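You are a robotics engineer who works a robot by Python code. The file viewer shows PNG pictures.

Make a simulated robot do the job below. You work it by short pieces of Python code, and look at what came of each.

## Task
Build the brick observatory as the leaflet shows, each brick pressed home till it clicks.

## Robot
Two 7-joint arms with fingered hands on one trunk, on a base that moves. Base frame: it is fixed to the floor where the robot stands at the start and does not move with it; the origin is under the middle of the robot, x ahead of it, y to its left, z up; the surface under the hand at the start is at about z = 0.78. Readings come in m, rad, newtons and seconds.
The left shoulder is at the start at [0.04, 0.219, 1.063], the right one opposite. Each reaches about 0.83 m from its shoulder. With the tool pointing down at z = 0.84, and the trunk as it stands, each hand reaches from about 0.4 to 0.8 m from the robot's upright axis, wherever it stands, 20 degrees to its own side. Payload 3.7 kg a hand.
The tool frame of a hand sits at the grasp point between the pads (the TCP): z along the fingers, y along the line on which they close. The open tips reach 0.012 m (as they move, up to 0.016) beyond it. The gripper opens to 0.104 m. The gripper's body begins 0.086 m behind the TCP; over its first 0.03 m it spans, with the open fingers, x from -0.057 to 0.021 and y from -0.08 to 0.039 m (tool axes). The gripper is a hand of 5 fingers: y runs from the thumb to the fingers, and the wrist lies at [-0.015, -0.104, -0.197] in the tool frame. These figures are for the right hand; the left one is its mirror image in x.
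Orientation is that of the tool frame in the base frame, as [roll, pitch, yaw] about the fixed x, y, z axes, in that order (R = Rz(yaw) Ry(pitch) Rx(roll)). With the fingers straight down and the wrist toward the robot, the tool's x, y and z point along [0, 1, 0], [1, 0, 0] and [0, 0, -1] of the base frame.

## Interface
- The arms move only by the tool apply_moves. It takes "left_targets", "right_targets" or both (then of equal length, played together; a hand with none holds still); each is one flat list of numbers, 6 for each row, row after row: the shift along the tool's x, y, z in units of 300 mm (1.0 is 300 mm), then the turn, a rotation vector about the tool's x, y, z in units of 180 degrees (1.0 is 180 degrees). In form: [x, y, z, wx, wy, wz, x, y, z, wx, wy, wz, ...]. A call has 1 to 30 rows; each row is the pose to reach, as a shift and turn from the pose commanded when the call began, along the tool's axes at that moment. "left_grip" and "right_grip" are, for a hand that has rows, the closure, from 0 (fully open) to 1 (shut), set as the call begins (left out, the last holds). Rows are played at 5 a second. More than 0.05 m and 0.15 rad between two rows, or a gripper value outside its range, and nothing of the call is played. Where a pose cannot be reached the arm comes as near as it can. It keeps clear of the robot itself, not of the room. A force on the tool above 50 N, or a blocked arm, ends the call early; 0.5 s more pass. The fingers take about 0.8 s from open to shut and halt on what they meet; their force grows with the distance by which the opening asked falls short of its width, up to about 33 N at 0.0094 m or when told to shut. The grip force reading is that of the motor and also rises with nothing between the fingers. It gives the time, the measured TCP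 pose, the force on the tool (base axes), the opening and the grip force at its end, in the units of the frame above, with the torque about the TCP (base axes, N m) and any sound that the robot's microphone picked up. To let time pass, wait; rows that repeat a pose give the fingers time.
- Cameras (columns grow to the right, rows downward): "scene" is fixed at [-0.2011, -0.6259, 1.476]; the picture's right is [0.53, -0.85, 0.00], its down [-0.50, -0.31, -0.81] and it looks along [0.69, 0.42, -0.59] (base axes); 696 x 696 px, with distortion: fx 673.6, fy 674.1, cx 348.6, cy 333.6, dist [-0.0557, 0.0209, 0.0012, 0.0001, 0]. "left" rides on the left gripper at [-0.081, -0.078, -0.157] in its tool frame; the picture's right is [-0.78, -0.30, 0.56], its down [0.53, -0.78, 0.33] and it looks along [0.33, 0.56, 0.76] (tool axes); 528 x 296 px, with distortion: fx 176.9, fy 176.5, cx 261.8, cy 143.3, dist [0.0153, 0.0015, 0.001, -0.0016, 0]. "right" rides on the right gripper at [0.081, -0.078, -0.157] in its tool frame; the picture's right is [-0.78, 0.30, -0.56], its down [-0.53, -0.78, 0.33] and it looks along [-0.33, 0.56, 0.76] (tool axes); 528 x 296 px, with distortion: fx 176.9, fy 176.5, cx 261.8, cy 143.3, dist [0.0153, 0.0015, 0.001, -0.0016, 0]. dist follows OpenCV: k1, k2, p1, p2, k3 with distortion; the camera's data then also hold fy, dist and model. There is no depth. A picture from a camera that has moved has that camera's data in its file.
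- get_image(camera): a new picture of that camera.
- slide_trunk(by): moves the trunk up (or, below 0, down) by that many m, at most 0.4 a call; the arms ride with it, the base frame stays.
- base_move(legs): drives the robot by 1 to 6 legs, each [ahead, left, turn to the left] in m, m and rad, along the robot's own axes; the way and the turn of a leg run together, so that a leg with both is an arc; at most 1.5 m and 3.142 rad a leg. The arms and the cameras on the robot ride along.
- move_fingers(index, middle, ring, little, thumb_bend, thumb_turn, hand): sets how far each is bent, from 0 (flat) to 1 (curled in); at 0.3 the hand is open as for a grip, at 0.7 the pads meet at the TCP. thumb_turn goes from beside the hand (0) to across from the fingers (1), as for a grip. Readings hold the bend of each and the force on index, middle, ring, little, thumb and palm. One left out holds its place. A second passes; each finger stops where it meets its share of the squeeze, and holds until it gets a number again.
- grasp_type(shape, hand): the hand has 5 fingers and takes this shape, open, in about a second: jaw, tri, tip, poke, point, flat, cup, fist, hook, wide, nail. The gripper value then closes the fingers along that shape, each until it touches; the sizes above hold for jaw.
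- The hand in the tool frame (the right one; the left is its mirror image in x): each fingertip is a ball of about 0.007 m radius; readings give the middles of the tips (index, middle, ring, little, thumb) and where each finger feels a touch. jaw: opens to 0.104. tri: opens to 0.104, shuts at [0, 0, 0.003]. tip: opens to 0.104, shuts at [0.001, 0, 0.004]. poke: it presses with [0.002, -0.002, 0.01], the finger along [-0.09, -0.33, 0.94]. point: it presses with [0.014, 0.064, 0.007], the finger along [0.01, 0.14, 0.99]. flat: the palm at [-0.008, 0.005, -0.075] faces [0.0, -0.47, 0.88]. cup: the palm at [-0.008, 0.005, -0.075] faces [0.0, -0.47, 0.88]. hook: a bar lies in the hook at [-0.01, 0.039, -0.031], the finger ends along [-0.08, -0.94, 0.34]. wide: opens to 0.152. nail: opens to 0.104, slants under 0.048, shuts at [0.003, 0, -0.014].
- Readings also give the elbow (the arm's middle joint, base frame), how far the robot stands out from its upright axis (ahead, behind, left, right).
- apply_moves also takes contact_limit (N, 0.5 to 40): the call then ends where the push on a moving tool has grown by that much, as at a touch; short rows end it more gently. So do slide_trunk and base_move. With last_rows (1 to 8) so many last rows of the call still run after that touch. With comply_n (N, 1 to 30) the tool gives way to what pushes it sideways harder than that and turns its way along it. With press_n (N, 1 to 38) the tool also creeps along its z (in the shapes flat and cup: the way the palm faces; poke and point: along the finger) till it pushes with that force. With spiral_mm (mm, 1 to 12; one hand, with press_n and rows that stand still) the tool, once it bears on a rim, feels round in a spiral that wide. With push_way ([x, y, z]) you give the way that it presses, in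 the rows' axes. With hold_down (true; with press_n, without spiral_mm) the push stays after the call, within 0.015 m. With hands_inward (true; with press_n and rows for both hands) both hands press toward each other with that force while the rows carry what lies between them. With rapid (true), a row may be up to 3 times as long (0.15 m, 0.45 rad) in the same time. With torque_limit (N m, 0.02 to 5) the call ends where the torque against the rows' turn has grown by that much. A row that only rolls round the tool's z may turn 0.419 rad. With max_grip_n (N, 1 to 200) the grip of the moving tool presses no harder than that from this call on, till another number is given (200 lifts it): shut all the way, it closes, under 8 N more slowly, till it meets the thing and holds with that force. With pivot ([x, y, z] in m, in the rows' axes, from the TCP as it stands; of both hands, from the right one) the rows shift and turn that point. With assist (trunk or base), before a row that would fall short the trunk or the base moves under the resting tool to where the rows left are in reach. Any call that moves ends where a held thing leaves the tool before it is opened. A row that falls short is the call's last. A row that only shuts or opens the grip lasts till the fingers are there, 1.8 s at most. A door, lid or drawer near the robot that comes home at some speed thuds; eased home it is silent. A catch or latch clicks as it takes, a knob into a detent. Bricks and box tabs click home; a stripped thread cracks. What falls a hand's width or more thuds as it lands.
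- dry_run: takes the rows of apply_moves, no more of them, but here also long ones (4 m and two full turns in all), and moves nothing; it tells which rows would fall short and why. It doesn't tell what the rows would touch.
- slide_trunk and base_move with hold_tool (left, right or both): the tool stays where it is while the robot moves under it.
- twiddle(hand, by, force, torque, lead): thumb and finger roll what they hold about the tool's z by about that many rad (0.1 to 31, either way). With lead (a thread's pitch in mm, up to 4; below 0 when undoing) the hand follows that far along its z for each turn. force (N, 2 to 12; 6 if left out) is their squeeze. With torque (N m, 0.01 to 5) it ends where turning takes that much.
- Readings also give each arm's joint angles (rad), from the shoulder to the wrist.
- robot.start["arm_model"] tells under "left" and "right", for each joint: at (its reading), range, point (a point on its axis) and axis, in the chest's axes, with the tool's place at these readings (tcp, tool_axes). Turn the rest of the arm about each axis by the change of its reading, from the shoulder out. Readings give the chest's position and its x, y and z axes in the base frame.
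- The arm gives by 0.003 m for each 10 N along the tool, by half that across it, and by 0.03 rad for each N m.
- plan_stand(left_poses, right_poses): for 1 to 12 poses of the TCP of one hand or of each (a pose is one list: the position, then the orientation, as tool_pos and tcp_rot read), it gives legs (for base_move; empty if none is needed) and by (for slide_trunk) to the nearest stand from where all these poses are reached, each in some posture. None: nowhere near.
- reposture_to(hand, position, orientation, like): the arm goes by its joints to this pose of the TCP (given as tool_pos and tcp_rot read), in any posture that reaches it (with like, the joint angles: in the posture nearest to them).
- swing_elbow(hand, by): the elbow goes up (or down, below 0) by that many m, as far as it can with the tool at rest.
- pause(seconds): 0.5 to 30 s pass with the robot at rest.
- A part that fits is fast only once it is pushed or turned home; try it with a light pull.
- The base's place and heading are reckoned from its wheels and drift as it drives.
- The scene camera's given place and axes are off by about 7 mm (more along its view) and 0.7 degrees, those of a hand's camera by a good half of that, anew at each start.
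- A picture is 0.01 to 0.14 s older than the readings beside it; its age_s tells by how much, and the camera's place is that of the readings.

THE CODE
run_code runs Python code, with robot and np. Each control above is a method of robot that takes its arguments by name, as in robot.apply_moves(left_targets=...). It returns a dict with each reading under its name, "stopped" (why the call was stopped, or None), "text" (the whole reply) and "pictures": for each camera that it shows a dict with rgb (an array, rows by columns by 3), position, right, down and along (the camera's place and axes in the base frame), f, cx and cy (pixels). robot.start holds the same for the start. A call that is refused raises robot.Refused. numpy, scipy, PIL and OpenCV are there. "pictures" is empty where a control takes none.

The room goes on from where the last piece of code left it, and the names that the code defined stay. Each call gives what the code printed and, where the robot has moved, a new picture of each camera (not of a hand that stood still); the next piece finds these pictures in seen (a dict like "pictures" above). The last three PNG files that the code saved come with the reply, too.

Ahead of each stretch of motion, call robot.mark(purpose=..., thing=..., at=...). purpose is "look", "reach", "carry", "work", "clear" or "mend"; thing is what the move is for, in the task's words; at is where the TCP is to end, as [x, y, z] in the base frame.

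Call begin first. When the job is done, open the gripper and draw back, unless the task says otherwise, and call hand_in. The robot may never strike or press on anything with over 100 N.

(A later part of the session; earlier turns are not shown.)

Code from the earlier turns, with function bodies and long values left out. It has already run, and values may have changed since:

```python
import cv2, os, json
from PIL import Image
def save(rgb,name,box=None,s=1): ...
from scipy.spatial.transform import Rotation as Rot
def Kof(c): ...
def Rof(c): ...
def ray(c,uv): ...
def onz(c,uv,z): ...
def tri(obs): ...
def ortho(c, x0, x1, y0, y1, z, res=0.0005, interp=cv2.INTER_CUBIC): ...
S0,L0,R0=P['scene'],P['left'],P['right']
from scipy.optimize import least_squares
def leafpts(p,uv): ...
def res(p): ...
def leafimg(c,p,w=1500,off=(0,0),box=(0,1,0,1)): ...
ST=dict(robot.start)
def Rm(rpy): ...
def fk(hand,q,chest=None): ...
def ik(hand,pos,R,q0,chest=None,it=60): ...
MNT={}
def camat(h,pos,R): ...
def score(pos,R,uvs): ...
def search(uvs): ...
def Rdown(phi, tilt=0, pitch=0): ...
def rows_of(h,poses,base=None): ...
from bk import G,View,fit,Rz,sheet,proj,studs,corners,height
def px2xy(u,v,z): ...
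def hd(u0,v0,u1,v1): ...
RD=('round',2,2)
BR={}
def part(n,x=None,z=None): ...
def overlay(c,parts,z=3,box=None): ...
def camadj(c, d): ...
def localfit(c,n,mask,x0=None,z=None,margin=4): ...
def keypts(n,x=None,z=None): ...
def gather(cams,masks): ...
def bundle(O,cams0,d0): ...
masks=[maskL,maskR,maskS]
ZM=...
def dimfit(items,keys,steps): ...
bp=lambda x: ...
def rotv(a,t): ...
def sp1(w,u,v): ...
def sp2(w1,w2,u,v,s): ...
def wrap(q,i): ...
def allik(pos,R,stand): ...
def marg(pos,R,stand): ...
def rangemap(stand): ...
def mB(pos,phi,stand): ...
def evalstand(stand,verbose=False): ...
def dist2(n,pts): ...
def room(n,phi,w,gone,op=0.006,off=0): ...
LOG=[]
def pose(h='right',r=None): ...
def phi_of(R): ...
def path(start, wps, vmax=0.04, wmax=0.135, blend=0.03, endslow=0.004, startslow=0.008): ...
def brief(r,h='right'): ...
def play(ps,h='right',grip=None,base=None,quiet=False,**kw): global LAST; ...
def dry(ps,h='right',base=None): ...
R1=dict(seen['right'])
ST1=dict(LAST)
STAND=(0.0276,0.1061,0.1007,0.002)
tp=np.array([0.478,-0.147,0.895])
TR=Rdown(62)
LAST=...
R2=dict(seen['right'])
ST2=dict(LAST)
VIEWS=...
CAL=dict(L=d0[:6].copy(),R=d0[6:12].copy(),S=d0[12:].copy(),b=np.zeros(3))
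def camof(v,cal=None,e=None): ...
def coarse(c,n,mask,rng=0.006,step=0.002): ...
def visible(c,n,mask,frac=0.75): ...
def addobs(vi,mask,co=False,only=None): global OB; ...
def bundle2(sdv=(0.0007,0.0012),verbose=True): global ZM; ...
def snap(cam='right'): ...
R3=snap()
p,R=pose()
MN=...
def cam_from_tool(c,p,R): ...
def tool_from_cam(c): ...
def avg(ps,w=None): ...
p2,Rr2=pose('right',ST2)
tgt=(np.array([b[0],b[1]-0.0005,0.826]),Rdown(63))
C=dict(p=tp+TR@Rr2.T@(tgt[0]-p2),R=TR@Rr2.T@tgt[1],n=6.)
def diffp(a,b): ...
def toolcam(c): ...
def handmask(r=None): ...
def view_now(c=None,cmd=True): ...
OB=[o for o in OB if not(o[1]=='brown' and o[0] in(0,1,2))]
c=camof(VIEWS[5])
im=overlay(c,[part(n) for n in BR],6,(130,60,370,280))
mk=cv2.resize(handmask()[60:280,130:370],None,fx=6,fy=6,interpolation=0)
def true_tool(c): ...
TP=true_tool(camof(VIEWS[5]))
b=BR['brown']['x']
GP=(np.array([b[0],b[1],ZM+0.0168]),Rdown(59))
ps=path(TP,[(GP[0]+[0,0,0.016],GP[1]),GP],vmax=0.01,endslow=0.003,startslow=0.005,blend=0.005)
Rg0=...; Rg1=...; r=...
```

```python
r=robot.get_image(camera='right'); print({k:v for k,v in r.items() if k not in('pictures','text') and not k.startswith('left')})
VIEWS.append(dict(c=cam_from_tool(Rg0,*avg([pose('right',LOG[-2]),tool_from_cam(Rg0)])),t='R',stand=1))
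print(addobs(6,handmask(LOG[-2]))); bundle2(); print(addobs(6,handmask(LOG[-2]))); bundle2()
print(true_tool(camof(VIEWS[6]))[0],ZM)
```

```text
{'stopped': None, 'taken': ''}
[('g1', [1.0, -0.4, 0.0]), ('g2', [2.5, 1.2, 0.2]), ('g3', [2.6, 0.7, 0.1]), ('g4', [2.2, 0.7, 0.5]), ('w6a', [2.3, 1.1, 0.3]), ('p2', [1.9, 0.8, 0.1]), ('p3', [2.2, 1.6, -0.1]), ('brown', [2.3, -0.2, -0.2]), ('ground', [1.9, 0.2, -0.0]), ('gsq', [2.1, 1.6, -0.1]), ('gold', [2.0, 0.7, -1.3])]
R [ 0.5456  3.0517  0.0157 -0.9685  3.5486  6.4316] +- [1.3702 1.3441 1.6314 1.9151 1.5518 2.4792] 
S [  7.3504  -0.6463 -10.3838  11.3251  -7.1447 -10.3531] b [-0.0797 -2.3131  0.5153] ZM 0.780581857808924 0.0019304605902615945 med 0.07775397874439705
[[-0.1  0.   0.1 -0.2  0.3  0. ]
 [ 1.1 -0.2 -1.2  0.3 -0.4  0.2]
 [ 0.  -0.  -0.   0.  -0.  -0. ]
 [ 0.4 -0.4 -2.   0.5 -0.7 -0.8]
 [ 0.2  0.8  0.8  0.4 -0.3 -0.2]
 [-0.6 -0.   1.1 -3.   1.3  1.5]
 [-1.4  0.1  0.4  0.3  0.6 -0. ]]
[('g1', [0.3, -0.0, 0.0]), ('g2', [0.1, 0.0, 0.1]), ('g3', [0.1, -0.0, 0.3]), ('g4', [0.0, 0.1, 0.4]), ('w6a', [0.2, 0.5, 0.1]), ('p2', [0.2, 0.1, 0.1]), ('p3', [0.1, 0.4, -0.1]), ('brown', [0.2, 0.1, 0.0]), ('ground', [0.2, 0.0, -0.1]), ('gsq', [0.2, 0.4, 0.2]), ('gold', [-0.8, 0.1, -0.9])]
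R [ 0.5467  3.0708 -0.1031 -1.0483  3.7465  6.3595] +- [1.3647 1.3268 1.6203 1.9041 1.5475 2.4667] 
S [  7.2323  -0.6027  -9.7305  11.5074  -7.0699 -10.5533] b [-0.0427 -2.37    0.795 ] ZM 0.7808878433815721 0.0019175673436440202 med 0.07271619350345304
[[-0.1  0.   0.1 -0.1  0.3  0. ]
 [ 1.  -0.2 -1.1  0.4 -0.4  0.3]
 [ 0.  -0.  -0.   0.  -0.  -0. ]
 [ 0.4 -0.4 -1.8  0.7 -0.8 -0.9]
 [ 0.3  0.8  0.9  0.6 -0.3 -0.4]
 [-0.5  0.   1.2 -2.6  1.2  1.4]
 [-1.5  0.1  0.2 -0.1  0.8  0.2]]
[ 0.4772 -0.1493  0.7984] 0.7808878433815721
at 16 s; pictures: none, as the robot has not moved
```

```python
LAST=robot.pause(seconds=0.5); brief(LAST); print(LAST['right_fingertips'],LAST['right_bend'])
Rg2=snap(); Sg=snap('scene')
sheet([cv2.resize(c['rgb'][130:225,220:315],None,fx=8,fy=8,interpolation=cv2.INTER_CUBIC) for c in(Rg1,Rg2)],'a.png',1700)
```

```text
t=17.0 stop=None pos=[ 0.4781 -0.148   0.8018] phi=59.54 tilt=[0.15 0.11] F=[1.5, 0.3, 4.3] T=[-0.13, 0.09, 0.03] w=0.0161 gf=1.2 ff=[0.6, 0.7, 0.1, 0.0, 1.2, 0.0] q=[1.73, 1.368, -1.976, 1.929, 1.848, -0.744, -0.559] el=[0.2015, -0.4056, 1.0691]
    left_mean force : [-0.37, -0.38, 0.07]
    right_mean force : [0.31, 0.44, 5.97]
    right_touch : [[0.0085, 0.0124, 0.0052], [-0.0066, 0.0126, 0.0041], None, None, [-0.0003, -0.0161, 0.0045]]
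[[0.0094, 0.0157, 0.0049], [-0.0082, 0.0153, 0.0053], [-0.0245, -0.0072, -0.0548], [-0.0367, -0.0083, -0.0622], [-0.001, -0.0205, 0.004]] [0.62, 0.63, 0.95, 0.96, 0.62, 1.0]
at 17 s; pictures: scene, right, a.png
```

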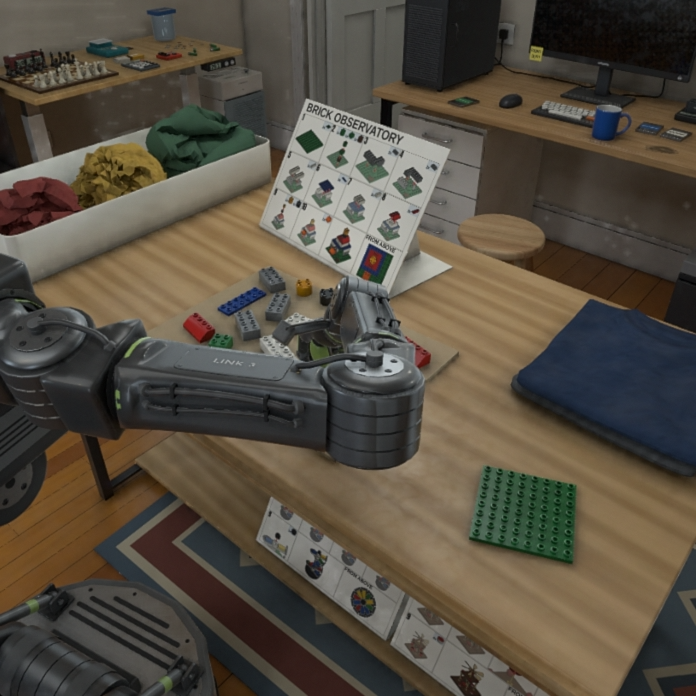

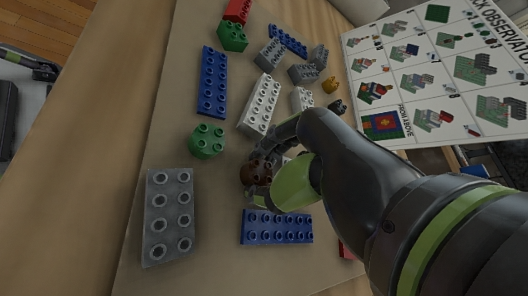

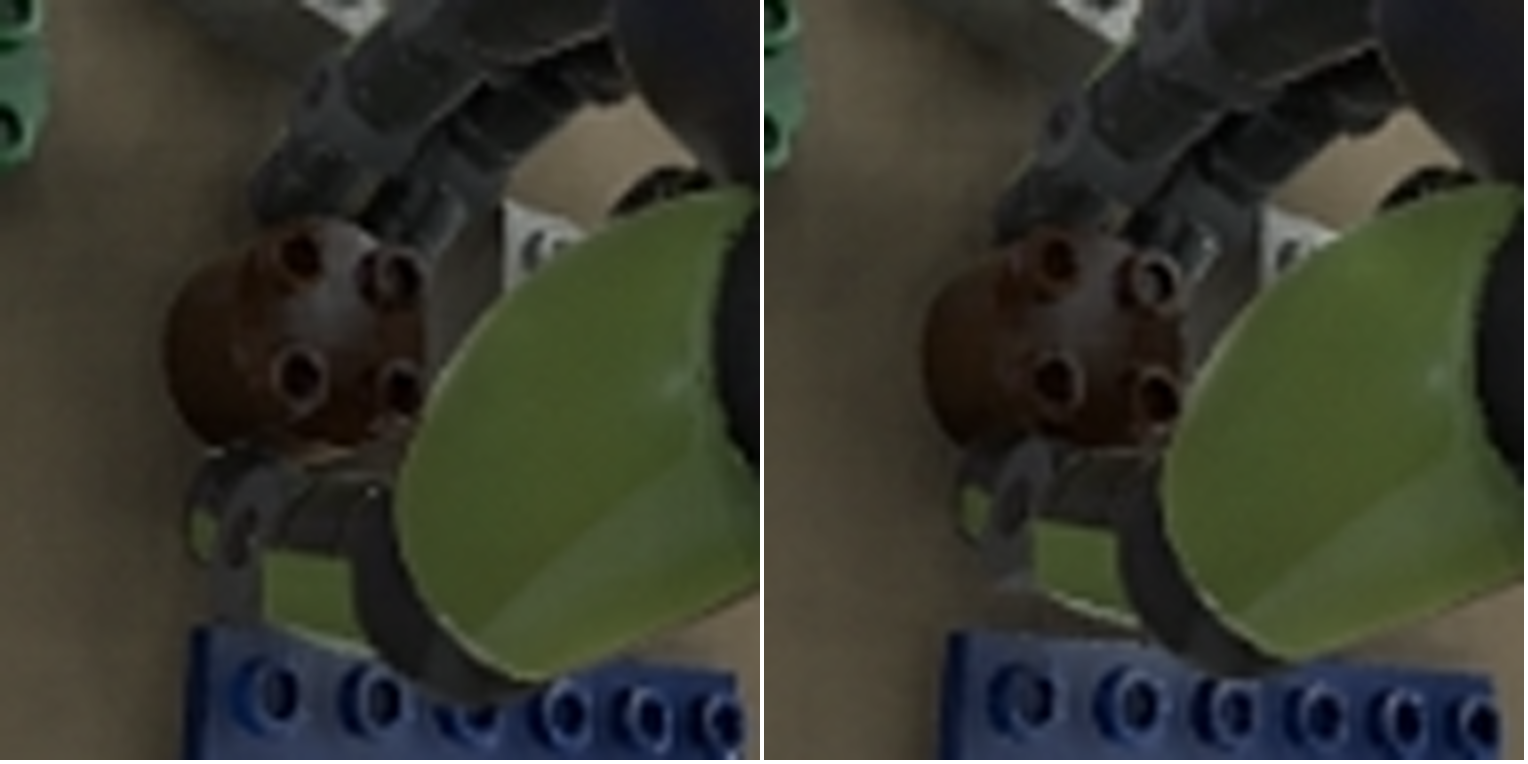

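```python
robot.mark(purpose='carry',thing='brown round brick',at=[0.352,-0.486,0.806])
def rel(dz,n,dxy=(0,0)):
    p,R=pose(); return [(p+np.array([dxy[0],dxy[1],dz])*(i+1)/n,R) for i in range(n)]
r=play(rel(0.008,3)); print(LAST['right_fingertips'],LAST['right_bend'],LAST['chest position'])
Rg3=snap()
sheet([cv2.resize(c['rgb'][130:225,220:315],None,fx=8,fy=8,interpolation=cv2.INTER_CUBIC) for c in(Rg2,Rg3)],'a.png',1700)
```

```text
t=18.1 stop=None pos=[ 0.4763 -0.1482  0.8055] phi=59.54 tilt=[0.26 0.23] F=[0.5, -0.5, 0.7] T=[-0.03, 0.01, 0.02] w=0.0049 gf=0.0 ff=[0.0, 0.0, 0.0, 0.0, 0.0, 0.0] q=[1.74, 1.375, -1.965, 1.937, 1.848, -0.764, -0.548] el=[0.1977, -0.4052, 1.0695]
    right joints allow a turn about the tool's z of : [2.967, -2.793]
[[0.0071, 0.0009, 0.0007], [-0.0092, 0.0063, 0.0019], [-0.0251, -0.0069, -0.0633], [-0.036, -0.007, -0.0684], [-0.0033, -0.0022, -0.0011]] [0.72, 0.71, 1.0, 1.0, 0.68, 1.0] [0.0287, 0.1065, 1.0648]
at 18 s; pictures: scene, right, a.png
```

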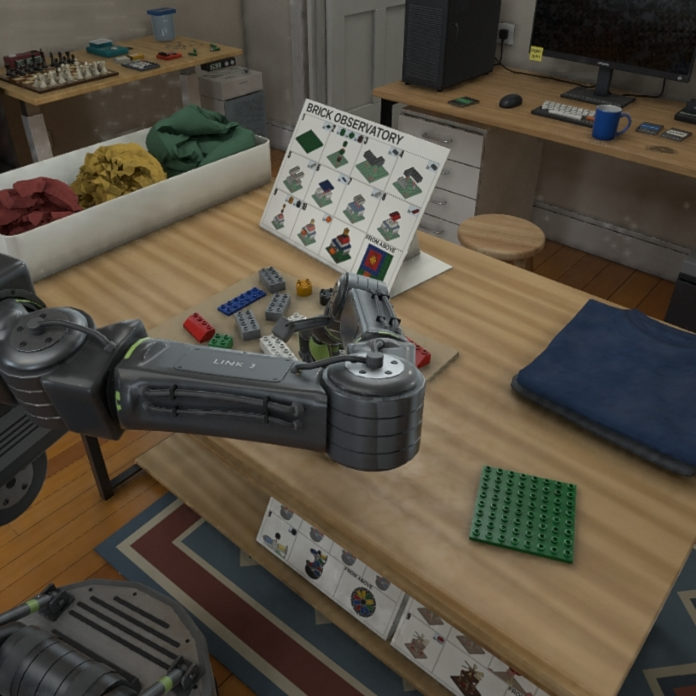

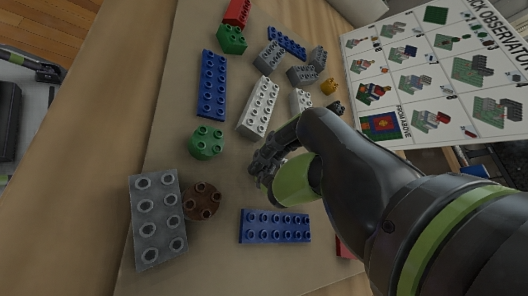

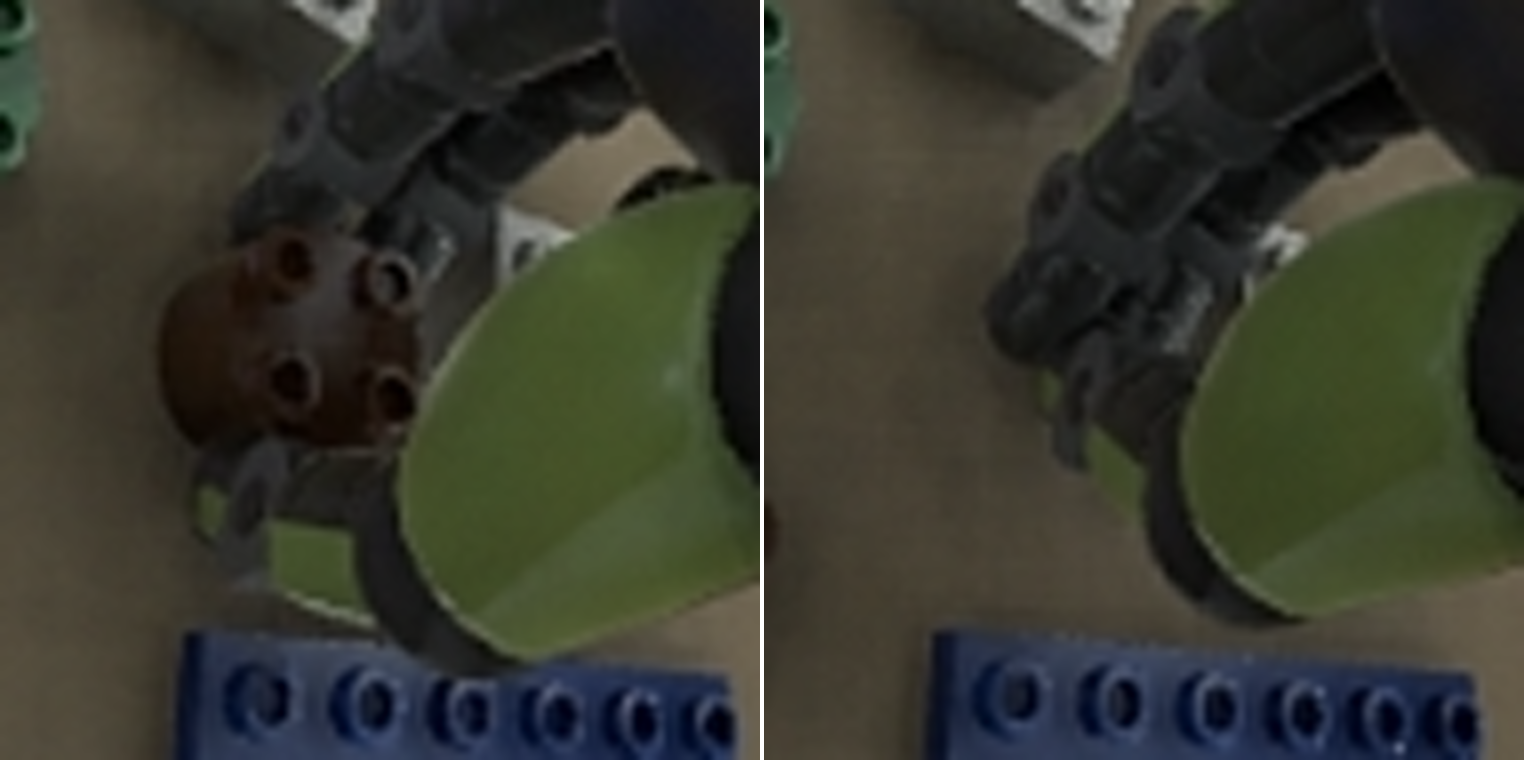

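```python
DOWN=np.diag([1.,-1,-1])
def inhand(c,k,x0,mask,free=(0,1,2,5),margin=3,extra=(),prior=None,occ=()):
    # pose of a held brick in the tool frame: x,y,z of its bottom centre, tilt about x, y, yaw
    ct=toolcam(c); x0=np.array(x0,float); free=list(free)
    def pt(x):
        f=x0.copy(); f[free]=x; return (k,f[:3],Rot.from_rotvec([f[3],f[4],0]).as_matrix()@Rz(f[5])@DOWN,'h')
    st=np.array([0.0006,0.0006,0.0008,0.02,0.02,0.025])[free]; x=x0[free]
    for rep in range(2):
        v=View(ct,[pt(x)],margin,mask=mask,S=4)
        x,sd,cost=fit([v],lambda x:[[pt(x)]+list(extra)],x,st,prior=None if prior is None else (np.array(prior[0])[free],np.array(prior[1])[free]))
    f=x0.copy(); f[free]=x; return f,sd,cost,v,pt(x)
mk=np.zeros((296,528),np.uint8); cv2.fillPoly(mk,[np.array([[243,187],[253,184],[262,186],[269,184],[271,175],[280,160],[320,160],[320,230],[243,230]])],1)
f,sd,cost,v,pt=inhand(Rg2,RD,[0,0,0.0175,0,0,np.radians(70)],mk); print(f,sd,cost)
z=12; box=(228,135,292,215); im=overlay(toolcam(Rg2),[pt],z,box); ct=toolcam(Rg2)
def circ(im,c,X,rad,col,box,z):
    q=proj(c,X)[0]; d=(X-c['position'])@c['along']; cv2.circle(im,tuple(np.round((q-box[:2]+.5)*z).astype(int).tolist()),int(rad/d*c['f']*z),col,1,cv2.LINE_AA)
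for X in np.array([[0.0094,0.0157,0.0049],[-0.0082,0.0153,0.0053],[-0.001,-0.0205,0.004]]):
    circ(im,ct,X,0.007,(255,0,0),box,z); circ(im,ct,np.r_[X[:2],f[2]-0.007],0.007,(0,255,0),box,z)
for X in np.array([[0.0085,0.0124,0.0052],[-0.0066,0.0126,0.0041],[-0.0003,-0.0161,0.0045]]): circ(im,ct,X,0.0005,(255,255,0),box,z)
g=lambda a:(255*(a/255.)**0.6).astype(np.uint8)
im2=overlay(toolcam(R3),[],z,box)
for X in np.array([[0.0089,0.0292,0.0043],[-0.0093,0.0282,0.0038],[-0.0004,-0.0296,0.0031]]):
    circ(im2,ct,X,0.007,(255,0,0),box,z); circ(im2,ct,np.r_[X[:2],f[2]-0.007],0.007,(0,255,0),box,z)
sheet([g(im),g(im2)],'a.png',1700)
S_=snap('scene')
print([ (l['time'],l['right_wrist_force'],l['right_torque']) for l in LOG])
```

```text
[0.     0.0002 0.0175 0.     0.     1.2453] [0.0002 0.0002 0.0004 0.0062] 0.2955919307686891
[(4.0, [0.3, -0.1, 0.5], [0.02, -0.02, 0.01]), (14.0, [0.6, -0.2, -0.1], [0.0, -0.01, -0.02]), (15.8, [-0.8, 0.8, 6.0], [0.01, -0.01, 0.0]), (16.5, [0.4, -0.2, 8.4], [-0.05, 0.04, -0.01]), (18.1, [0.5, -0.5, 0.7], [-0.03, 0.01, 0.02])]
at 18 s; pictures: a.png
```

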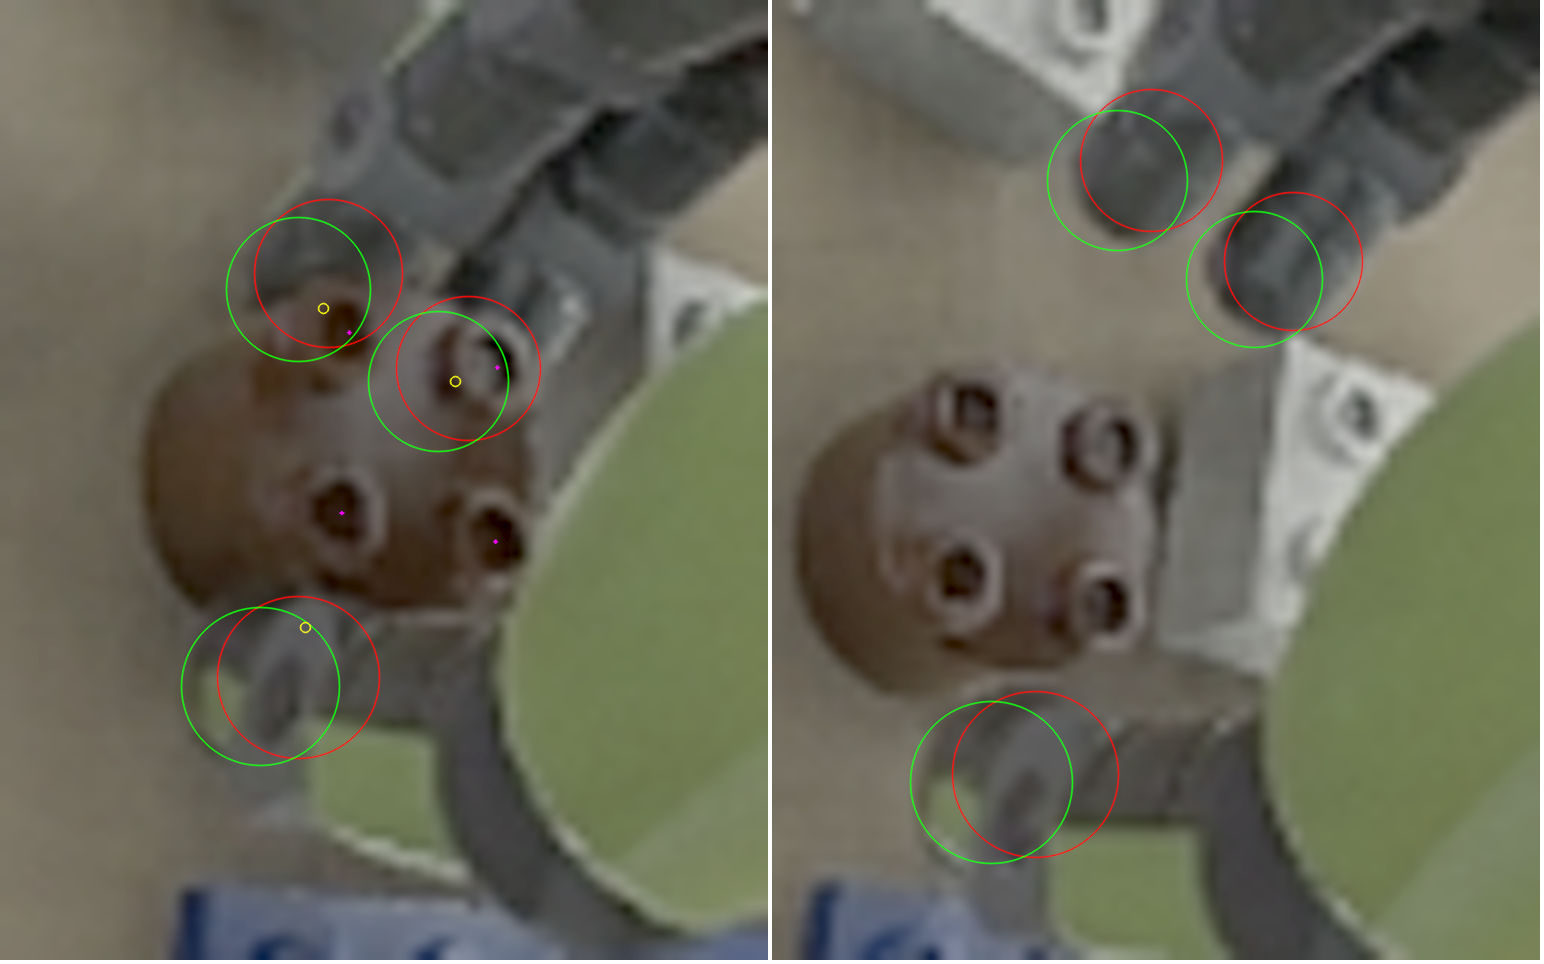

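```python
cN=camadj(cam_from_tool(Rg3,*avg([pose(),tool_from_cam(Rg3)])),CAL['R'])
print(onz(cN,[[203,202]],ZM+0.021),onz(cN,[[143,182],[166,179],[149,253],[175,246]],ZM+0.0234))
def rename_obs(n):
    global OB
    OB=[o for o in OB if o[1]!=n]
X=onz(cN,[[143,182],[166,179],[149,253],[175,246]],ZM+0.0234); d=(X[2]+X[3]-X[0]-X[1])
BR['g1']['x']=np.r_[X.mean(0)[:2],np.arctan2(d[1],d[0])]; rename_obs('g1')
BR['brown']['x']=np.r_[onz(cN,[[203,202]],ZM+0.021)[0,:2],0]; rename_obs('brown')
def yawscan(c,n,mask):
    cs=[]
    for a in np.arange(0,np.pi/2,0.13):
        r=localfit(c,n,mask,np.r_[BR[n]['x'][:2],a]); cs.append((r[2],r[0]))
    return min(cs,key=lambda t:t[0])[1]
hm=handmask(); BR['brown']['x']=yawscan(cN,'brown',hm)
VIEWS.append(dict(c=cam_from_tool(Rg3,*avg([pose(),tool_from_cam(Rg3)])),t='R',stand=1))
print(addobs(7,hm)); bundle2(verbose=False); print(addobs(7,hm)); bundle2()
Image.fromarray(overlay(camof(VIEWS[7]),[part(n) for n in BR],6,(110,90,330,285))).save('a.png')
print(BR['brown'],BR['g1'])
for ph in range(-30,121,15): print(ph,room('brown',ph,0.032,[],op=0.005), round(mB([*BR['brown']['x'][:2],0.8],ph,STAND),2))
```

```text
[[ 0.4161 -0.1713  0.8019]] [[ 0.3723 -0.1517  0.8043]
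 [ 0.3872 -0.1503  0.8043]
 [ 0.3785 -0.1996  0.8043]
 [ 0.3943 -0.1993  0.8043]]
[('g1', [0.5, -0.0, 0.3]), ('g2', [0.3, 1.8, -0.0]), ('g3', [0.3, 1.4, 0.1]), ('g4', [0.8, 1.7, 0.1]), ('w6a', [0.3, 1.7, 0.2]), ('p1', [-0.3, -0.6, 0.7]), ('p2', [-0.1, 1.4, 0.0]), ('p3', [0.0, 1.6, -0.3]), ('brown', [0.0, -0.0, 0.1]), ('ground', [-0.1, 1.0, 0.2]), ('gsq', [0.0, 1.9, 0.2]), ('gold', [0.3, 0.8, -2.2]), ('r2', [0.3, 2.0, -0.3])]
[('g1', [0.0, -0.0, 0.0]), ('g2', [0.0, 0.2, -0.0]), ('g3', [-0.1, -0.1, -0.1]), ('g4', [-0.1, -0.0, -0.1]), ('w6a', [0.2, 0.6, 0.1]), ('p1', [-0.2, -0.7, 0.7]), ('p2', [0.1, 0.1, -0.0]), ('p3', [-0.2, 0.0, -0.2]), ('brown', [-0.0, -0.0, -0.0]), ('ground', [0.1, 0.1, 0.1]), ('gsq', [0.0, 0.2, 0.1]), ('gold', [-0.2, -0.2, 0.6]), ('r2', [0.2, -0.0, -0.2])]
R [ 0.5714  3.4153 -0.0806 -0.5357  4.2463  6.5497] +- [1.3471 1.3342 1.6029 1.8651 1.4737 2.4349] 
S [  7.1231  -0.7148  -9.4128  11.6029  -6.9528 -10.2494] b [-0.172  -1.9424  0.3059] ZM 0.7813375285719582 0.001914036818919563 med 0.07446057005664386
[[-0.1  0.1  0.1 -0.   0.2 -0. ]
 [ 1.  -0.3 -1.3  0.4 -0.4  0.3]
 [ 0.  -0.  -0.   0.  -0.  -0. ]
 [ 0.4 -0.4 -2.2  0.4 -0.8 -0.6]
 [ 0.1  0.6  0.9  0.4 -0.1 -0.2]
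 [-0.3 -0.1  0.8 -2.6  0.7  1.3]
 [-1.3 -0.1 -0.2 -0.3  0.3  0.2]
 [-0.1  0.6  0.9  0.5  0.8 -0.5]]
{'k': ('round', 2, 2), 'x': array([ 0.4161, -0.1702,  0.9446])} {'k': ('brick', 4, 2), 'x': array([ 0.3842, -0.1757, -1.4273])}
-30 {'thumb': '-12:g1', 'index': '12:p1', 'mid': '17:p1', 'ring': '15:g1', 'ringopen': '4:p1'} 0.05
-15 {'thumb': '-16:g1', 'index': '14:p1', 'mid': '14:p1', 'ring': '14:p1', 'ringopen': '-10:p1'} 0.04
0 {'thumb': '-18:g1', 'index': '19:p1', 'mid': '12:p1', 'ring': '8:p1', 'ringopen': '-20:p1'} 0.07
15 {'thumb': '-19:g1', 'index': '23:ground', 'mid': '12:p1', 'ring': '4:p1', 'ringopen': '-2:p1'} 0.13
30 {'thumb': '-17:g1', 'index': '15:ground', 'mid': '17:p1', 'ring': '2:p1', 'ringopen': '14:p1'} 0.21
45 {'thumb': '-14:g1', 'index': '9:ground', 'mid': '24:p1', 'ring': '7:p1', 'ringopen': '23:w4a'} 0.31
60 {'thumb': '-9:g1', 'index': '6:ground', 'mid': '17:ground', 'ring': '17:p1', 'ringopen': '25:ground'} 0.41
75 {'thumb': '-3:g1', 'index': '6:ground', 'mid': '10:ground', 'ring': '21:ground', 'ringopen': '11:ground'} 0.52
90 {'thumb': '4:g1', 'index': '6:g1', 'mid': '5:ground', 'ring': '11:ground', 'ringopen': '-4:ground'} 0.62
105 {'thumb': '12:g1', 'index': '-1:g1', 'mid': '4:ground', 'ring': '2:ground', 'ringopen': '-14:ground'} 0.71
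120 {'thumb': '19:g1', 'index': '-8:g1', 'mid': '7:ground', 'ring': '-4:ground', 'ringopen': '-6:ground'} 0.64
at 18 s; pictures: a.png
```

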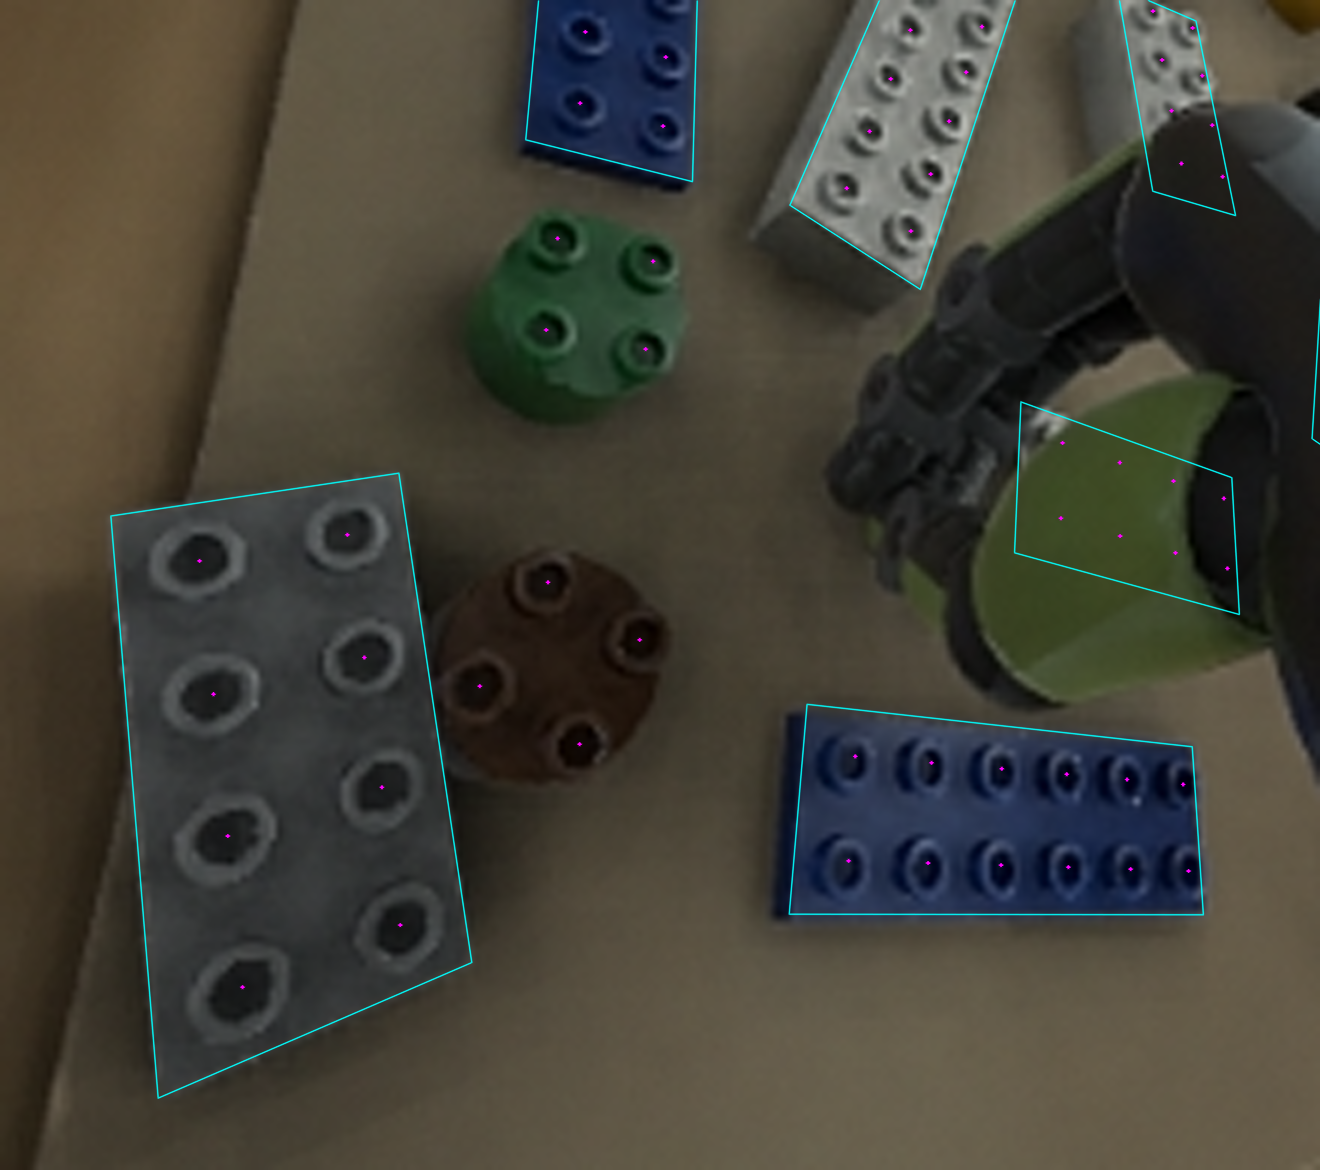

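```python
for i in(5,6,7): print(true_tool(camof(VIEWS[i]))[0]-[0,0,ZM])
TP=true_tool(camof(VIEWS[7])); b=BR['brown']['x']
robot.mark(purpose='mend',thing='brown round brick',at=[b[0],b[1],ZM+0.02])
HP=(np.array([b[0],b[1],ZM+0.048]),Rdown(93))
ps=path(TP,[(TP[0]+[0,0,0.03],TP[1]),(HP[0]+[0,0,0.008],HP[1]),HP],blend=0.012,vmax=0.025); print(len(ps),dry(ps,base=TP))
r=play(ps[:2],base=TP,quiet=True) if False else None
```

```text
[ 0.4768 -0.1484  0.0456]
[ 0.477  -0.1493  0.0175]
[ 0.4765 -0.1487  0.0242]
8 every row is in reach
at 18 s; pictures: scene
```

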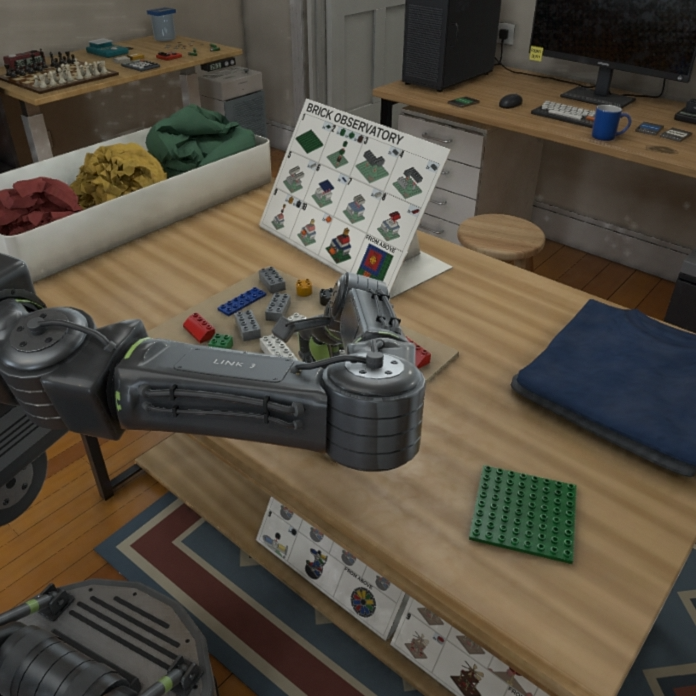

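```python
def gv(w): return float(np.clip(1-w/0.1023,0,1))
play(ps,base=TP,grip=gv(0.040))
def addview(only=None,verbose=False,c=None,ba=True):
    c=snap() if c is None else c
    VIEWS.append(dict(c=cam_from_tool(c,*avg([pose(),tool_from_cam(c)])),t='R',stand=1)); i=len(VIEWS)-1; hm=handmask()
    o=addobs(i,hm,only=only); viewfit(i); o=addobs(i,hm,only=only); viewfit(i)
    if verbose: print(o)
    return i
def viewfit(i):
    v=VIEWS[i]; ob=[o for o in OB if o[0]==i]
    if not ob: return
    X=np.vstack([keypts(o[1]) for o in ob]); q=np.vstack([o[2] for o in ob])
    f=least_squares(lambda e:np.r_[(proj(camof(v,None,e),X)-q).ravel()/0.35,e/np.repeat([0.0009,0.0015],3)],np.zeros(6),loss='soft_l1',f_scale=1.5,x_scale=0.001); v['e']=f.x
i=addview(verbose=True); print(VIEWS[i]['e']*1000)
TP=true_tool(camof(VIEWS[i])); print(TP[0]-[0,0,ZM],phi_of(TP[1]),LAST['right_fingertips'])
Image.fromarray(overlay(camof(VIEWS[i]),[part(n) for n in BR],6,(150,90,370,270))).save('a.png')
```

```text
t=20.2 stop=None pos=[ 0.4172 -0.1714  0.8297] phi=92.84 tilt=[ 0.03 -0.06] F=[-0.2, -0.2, 0.4] T=[0.01, 0.01, 0.01] w=0.0407 gf=0.0 ff=[0.1, 0.0, 0.1, 0.0, 0.0, 0.1] q=[1.716, 1.443, -1.854, 1.909, 2.149, -1.154, -1.227] el=[0.1788, -0.4145, 1.0706]
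    right joints allow a turn about the tool's z of : [3.316, -2.443]
[('g1', [0.1, 0.1, -0.0]), ('p1', [0.0, -0.4, 0.5]), ('brown', [0.1, 0.3, -0.1]), ('gsq', [-0.0, 0.0, 2.0]), ('r2', [0.1, 0.2, 0.2])]
[-1.0212  0.4402  0.4624 -0.1477  0.1876  0.406 ]
[ 0.4161 -0.1714  0.0478] 92.81571804897568 [[0.0091, 0.0261, 0.0044], [-0.0086, 0.0279, 0.0038], [-0.0249, -0.0071, -0.0558], [-0.036, -0.0081, -0.0617], [0.0001, -0.0282, 0.0028]]
at 20 s; pictures: scene, right, a.png
```

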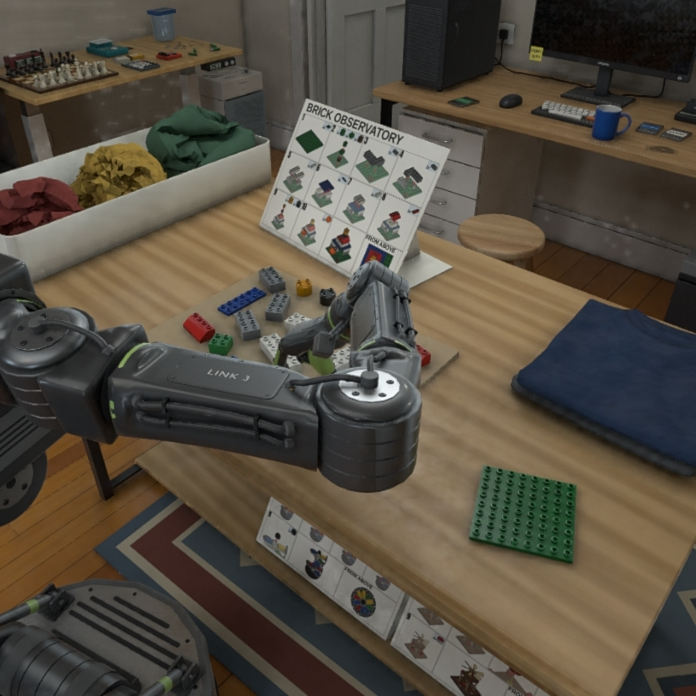

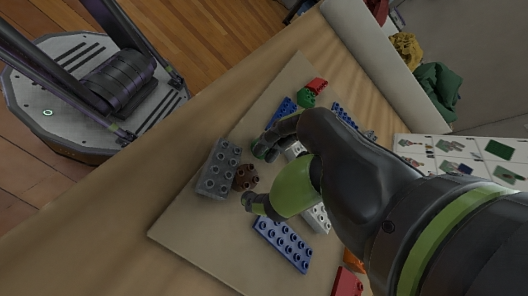

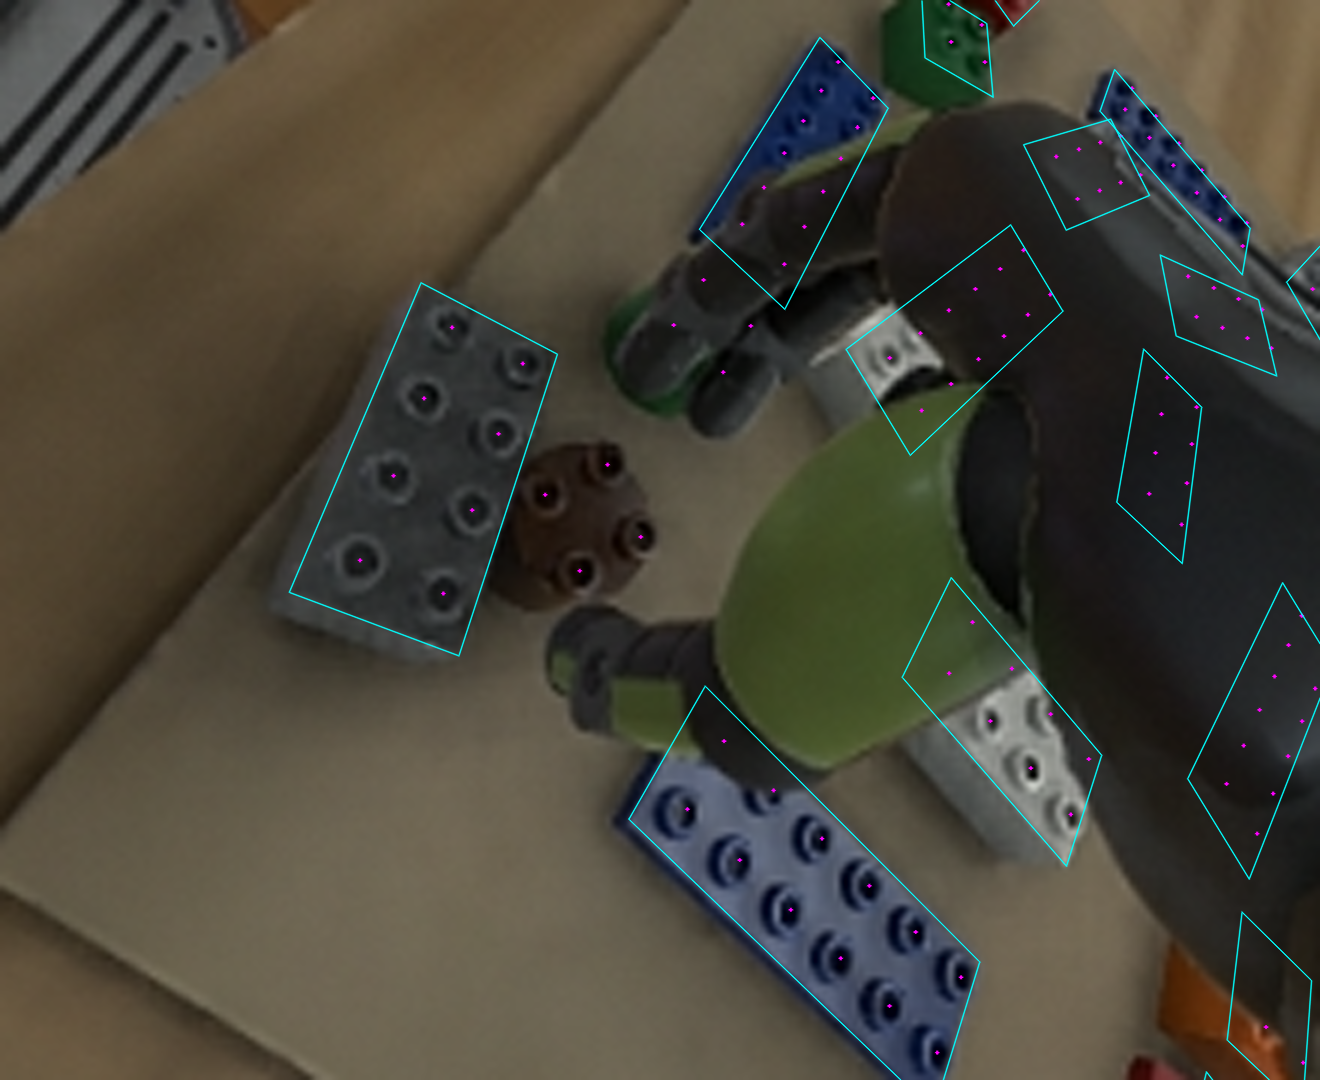

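```python
b=BR['brown']['x']; GP=(np.array([b[0]+0.0003,b[1],ZM+0.020]),Rdown(93))
ps=path(TP,[GP],vmax=0.006,endslow=0.002,startslow=0.005); print(len(ps))
r=play(ps,base=TP,contact_limit=2.5)
if not r['stopped']:
    r=play([GP]*4,base=GP,grip=gv(0.0255),max_grip_n=5); print(LAST['right_fingertips'],LAST['right_bend'])
    Rg4=snap(); save(Rg4['rgb'],'a.png',(210,125,320,225),10)
```

```text
5
t=21.7 stop=None pos=[ 0.4164 -0.1702  0.8043] phi=92.61 tilt=[-0.15 -0.23] F=[0.2, 0.8, 3.1] T=[-0.02, -0.03, 0.0] w=0.0409 gf=0.1 ff=[0.0, 0.1, 0.0, 0.1, 0.0, 0.1] q=[1.655, 1.428, -1.873, 1.892, 2.143, -1.089, -1.274] el=[0.1813, -0.4078, 1.0667]
    right joints allow a turn about the tool's z of : [3.316, -2.443]
t=23.7 stop=None pos=[ 0.4169 -0.1705  0.804 ] phi=92.73 tilt=[-0.03 -0.17] F=[0.5, 1.3, 3.8] T=[0.07, 0.0, 0.03] w=0.025 gf=1.9 ff=[0.0, 0.0, 0.0, 0.1, 0.1, 0.1] q=[1.655, 1.428, -1.874, 1.892, 2.14, -1.089, -1.271] el=[0.1863, -0.4103, 1.0642]
    left_mean force : [-0.13, -0.04, -0.1]
    right_mean force : [0.54, -0.07, 1.81]
    right joints allow a turn about the tool's z of : [3.316, -2.443]
[[0.009, 0.0203, 0.0044], [-0.0094, 0.018, 0.0028], [-0.0233, -0.0073, -0.0622], [-0.0366, -0.0075, -0.0685], [0.0002, -0.0178, 0.0028]] [0.6, 0.62, 0.99, 1.0, 0.61, 1.0]
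at 24 s; pictures: scene, right, a.png
```

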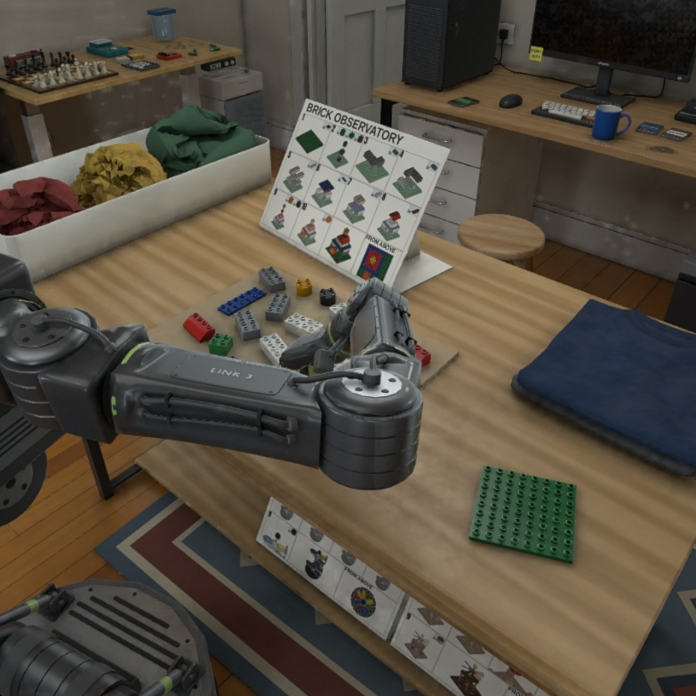

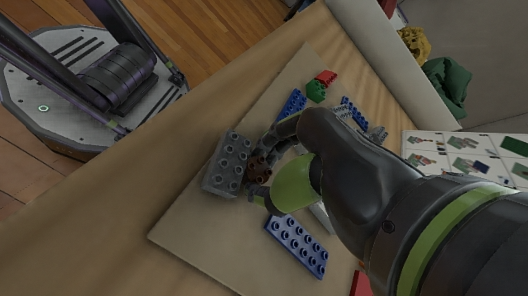

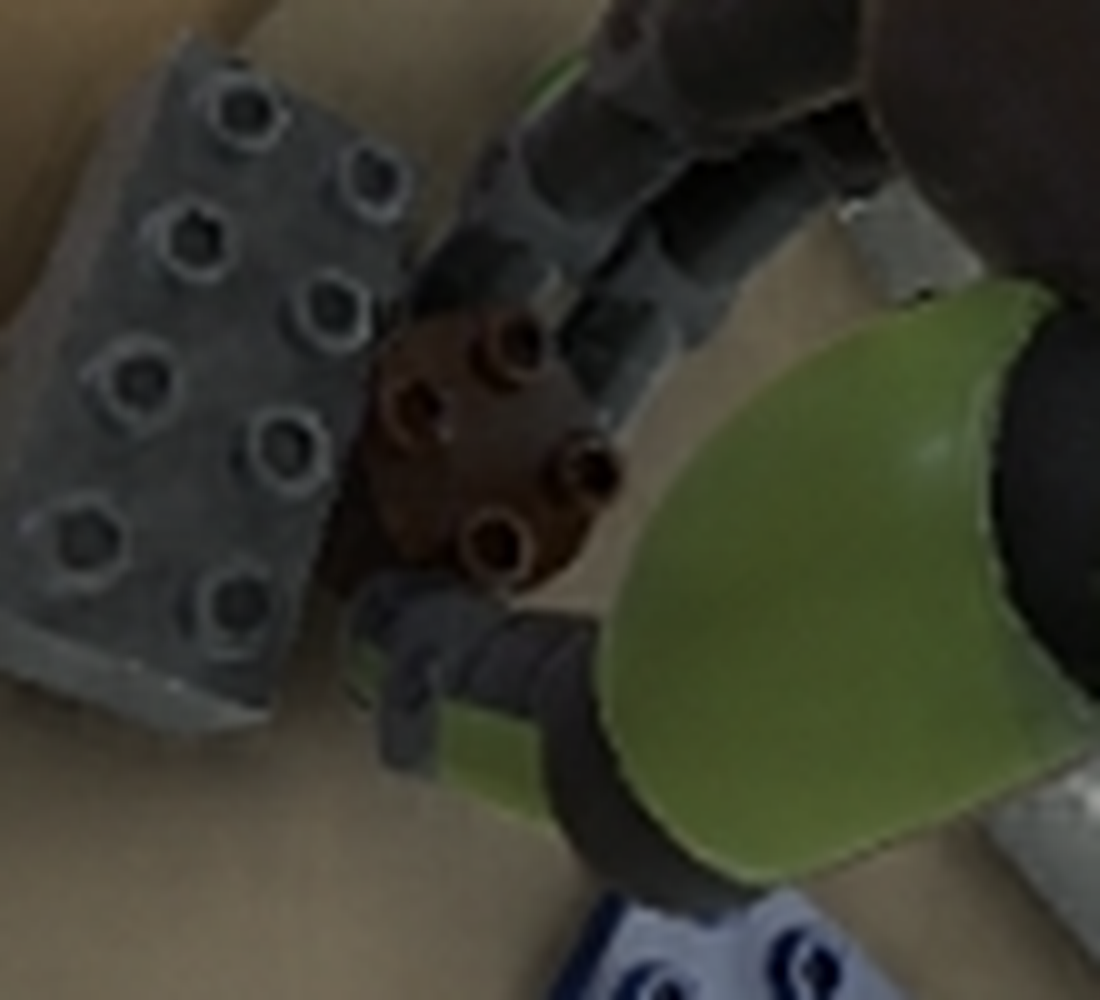

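```python
mk=np.zeros((296,528),np.uint8); cv2.fillPoly(mk,[np.array([[243,184],[249,181],[258,182],[263,186],[269,184],[273,174],[280,160],[320,160],[320,230],[243,230]]),np.array([[200,120],[252,140],[247,163],[242,182],[236,200],[200,200]])],1)
f,sd,cost,v,pt=inhand(Rg4,RD,[0,0.001,0.021,0,0,np.radians(39)],mk); print(f,sd,cost)
z=12; box=(228,135,292,215); im=overlay(toolcam(Rg4),[pt],z,box)
for X in np.array(LAST['right_fingertips'])[[0,1,4]]: circ(im,ct,X,0.007,(255,0,0),box,z)
i=addview(c=Rg4,verbose=True,only=['g1','p1','gsq','r2','p2']); TP=true_tool(camof(VIEWS[i])); print(TP[0]-[0,0,ZM])
Sg=snap('scene')
sheet([g(im),cv2.resize(Sg['rgb'][300:400,250:370],None,fx=7,fy=7,interpolation=cv2.INTER_CUBIC)],'a.png',1700)
print(LOG[-1]['text'])
```

```text
[0.0021 0.0024 0.0201 0.     0.     0.5679] [0.0002 0.0002 0.0004 0.0056] 0.24067350037645804
[('g1', [0.2, 0.3, 0.3]), ('p1', [0.3, -0.4, 0.5]), ('gsq', [-0.1, 0.3, -0.1]), ('r2', [-0.2, 0.5, 0.3])]
[ 0.417  -0.1706  0.0215]
time: 23.7
left_tool_pos: [0.3674, 0.5038, 1.1001]
left_tcp_rot: [-3.14, 0.0, 2.28]
left_wrist_force: [-1.0, 0.9, 0.5]
left_mean force: [-0.13, -0.04, -0.1]
left_torque: [-0.01, -0.02, -0.01]
left_grip_width: 0.1037
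left_grip_force: 0.0
left_shape: jaw
left_bend: [0.3, 0.3, 0.3, 0.3, 0.3, 0.97]
left_finger forces: [0.0, 0.0, 0.0, 0.0, 0.1, 0.1]
left_fingertips: [[-0.0052, 0.0578, 0.003], [0.0111, 0.0587, 0.0044], [0.0284, 0.0601, 0.0001], [0.0432, 0.057, -0.0186], [0.0002, -0.0597, 0.0022]]
left_joint angles: [2.344, 1.244, -1.583, 2.056, 1.471, -1.96, 1.264]
left_elbow: [0.1024, 0.6269, 1.1511]
right_tool_pos: [0.4169, -0.1705, 0.804]
right_tcp_rot: [3.141, 0.003, -3.094]
right_wrist_force: [0.5, 1.3, 3.8]
right_mean force: [0.54, -0.07, 1.81]
right_torque: [0.07, 0.0, 0.03]
right_grip_width: 0.025
right_grip_force: 1.9
right_shape: tri
right_bend: [0.6, 0.62, 0.99, 1.0, 0.61, 1.0]
right_finger forces: [0.0, 0.0, 0.0, 0.1, 0.1, 0.1]
right_fingertips: [[0.009, 0.0203, 0.0044], [-0.0094, 0.018, 0.0028], [-0.0233, -0.0073, -0.0622], [-0.0366, -0.0075, -0.0685], [0.0002, -0.0178, 0.0028]]
right_joint angles: [1.655, 1.428, -1.874, 1.892, 2.14, -1.089, -1.271]
right_elbow: [0.1863, -0.4103, 1.0642]
right joints allow a turn about the tool's z of: [3.316, -2.443]
trunk travel left (down, up): [-0.303, 0.169]
robot x, y, heading: [0.028, 0.1071, 0.103]
stands out: [0.441, 0.398, 0.58, 0.595]
chest position: [0.0282, 0.1062, 1.0646]
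chest axes: [[0.9949, 0.1004, -0.0003], [-0.1004, 0.9949, 0.0], [0.0003, 0.0, 1.0]]
at 24 s; pictures: a.png
```

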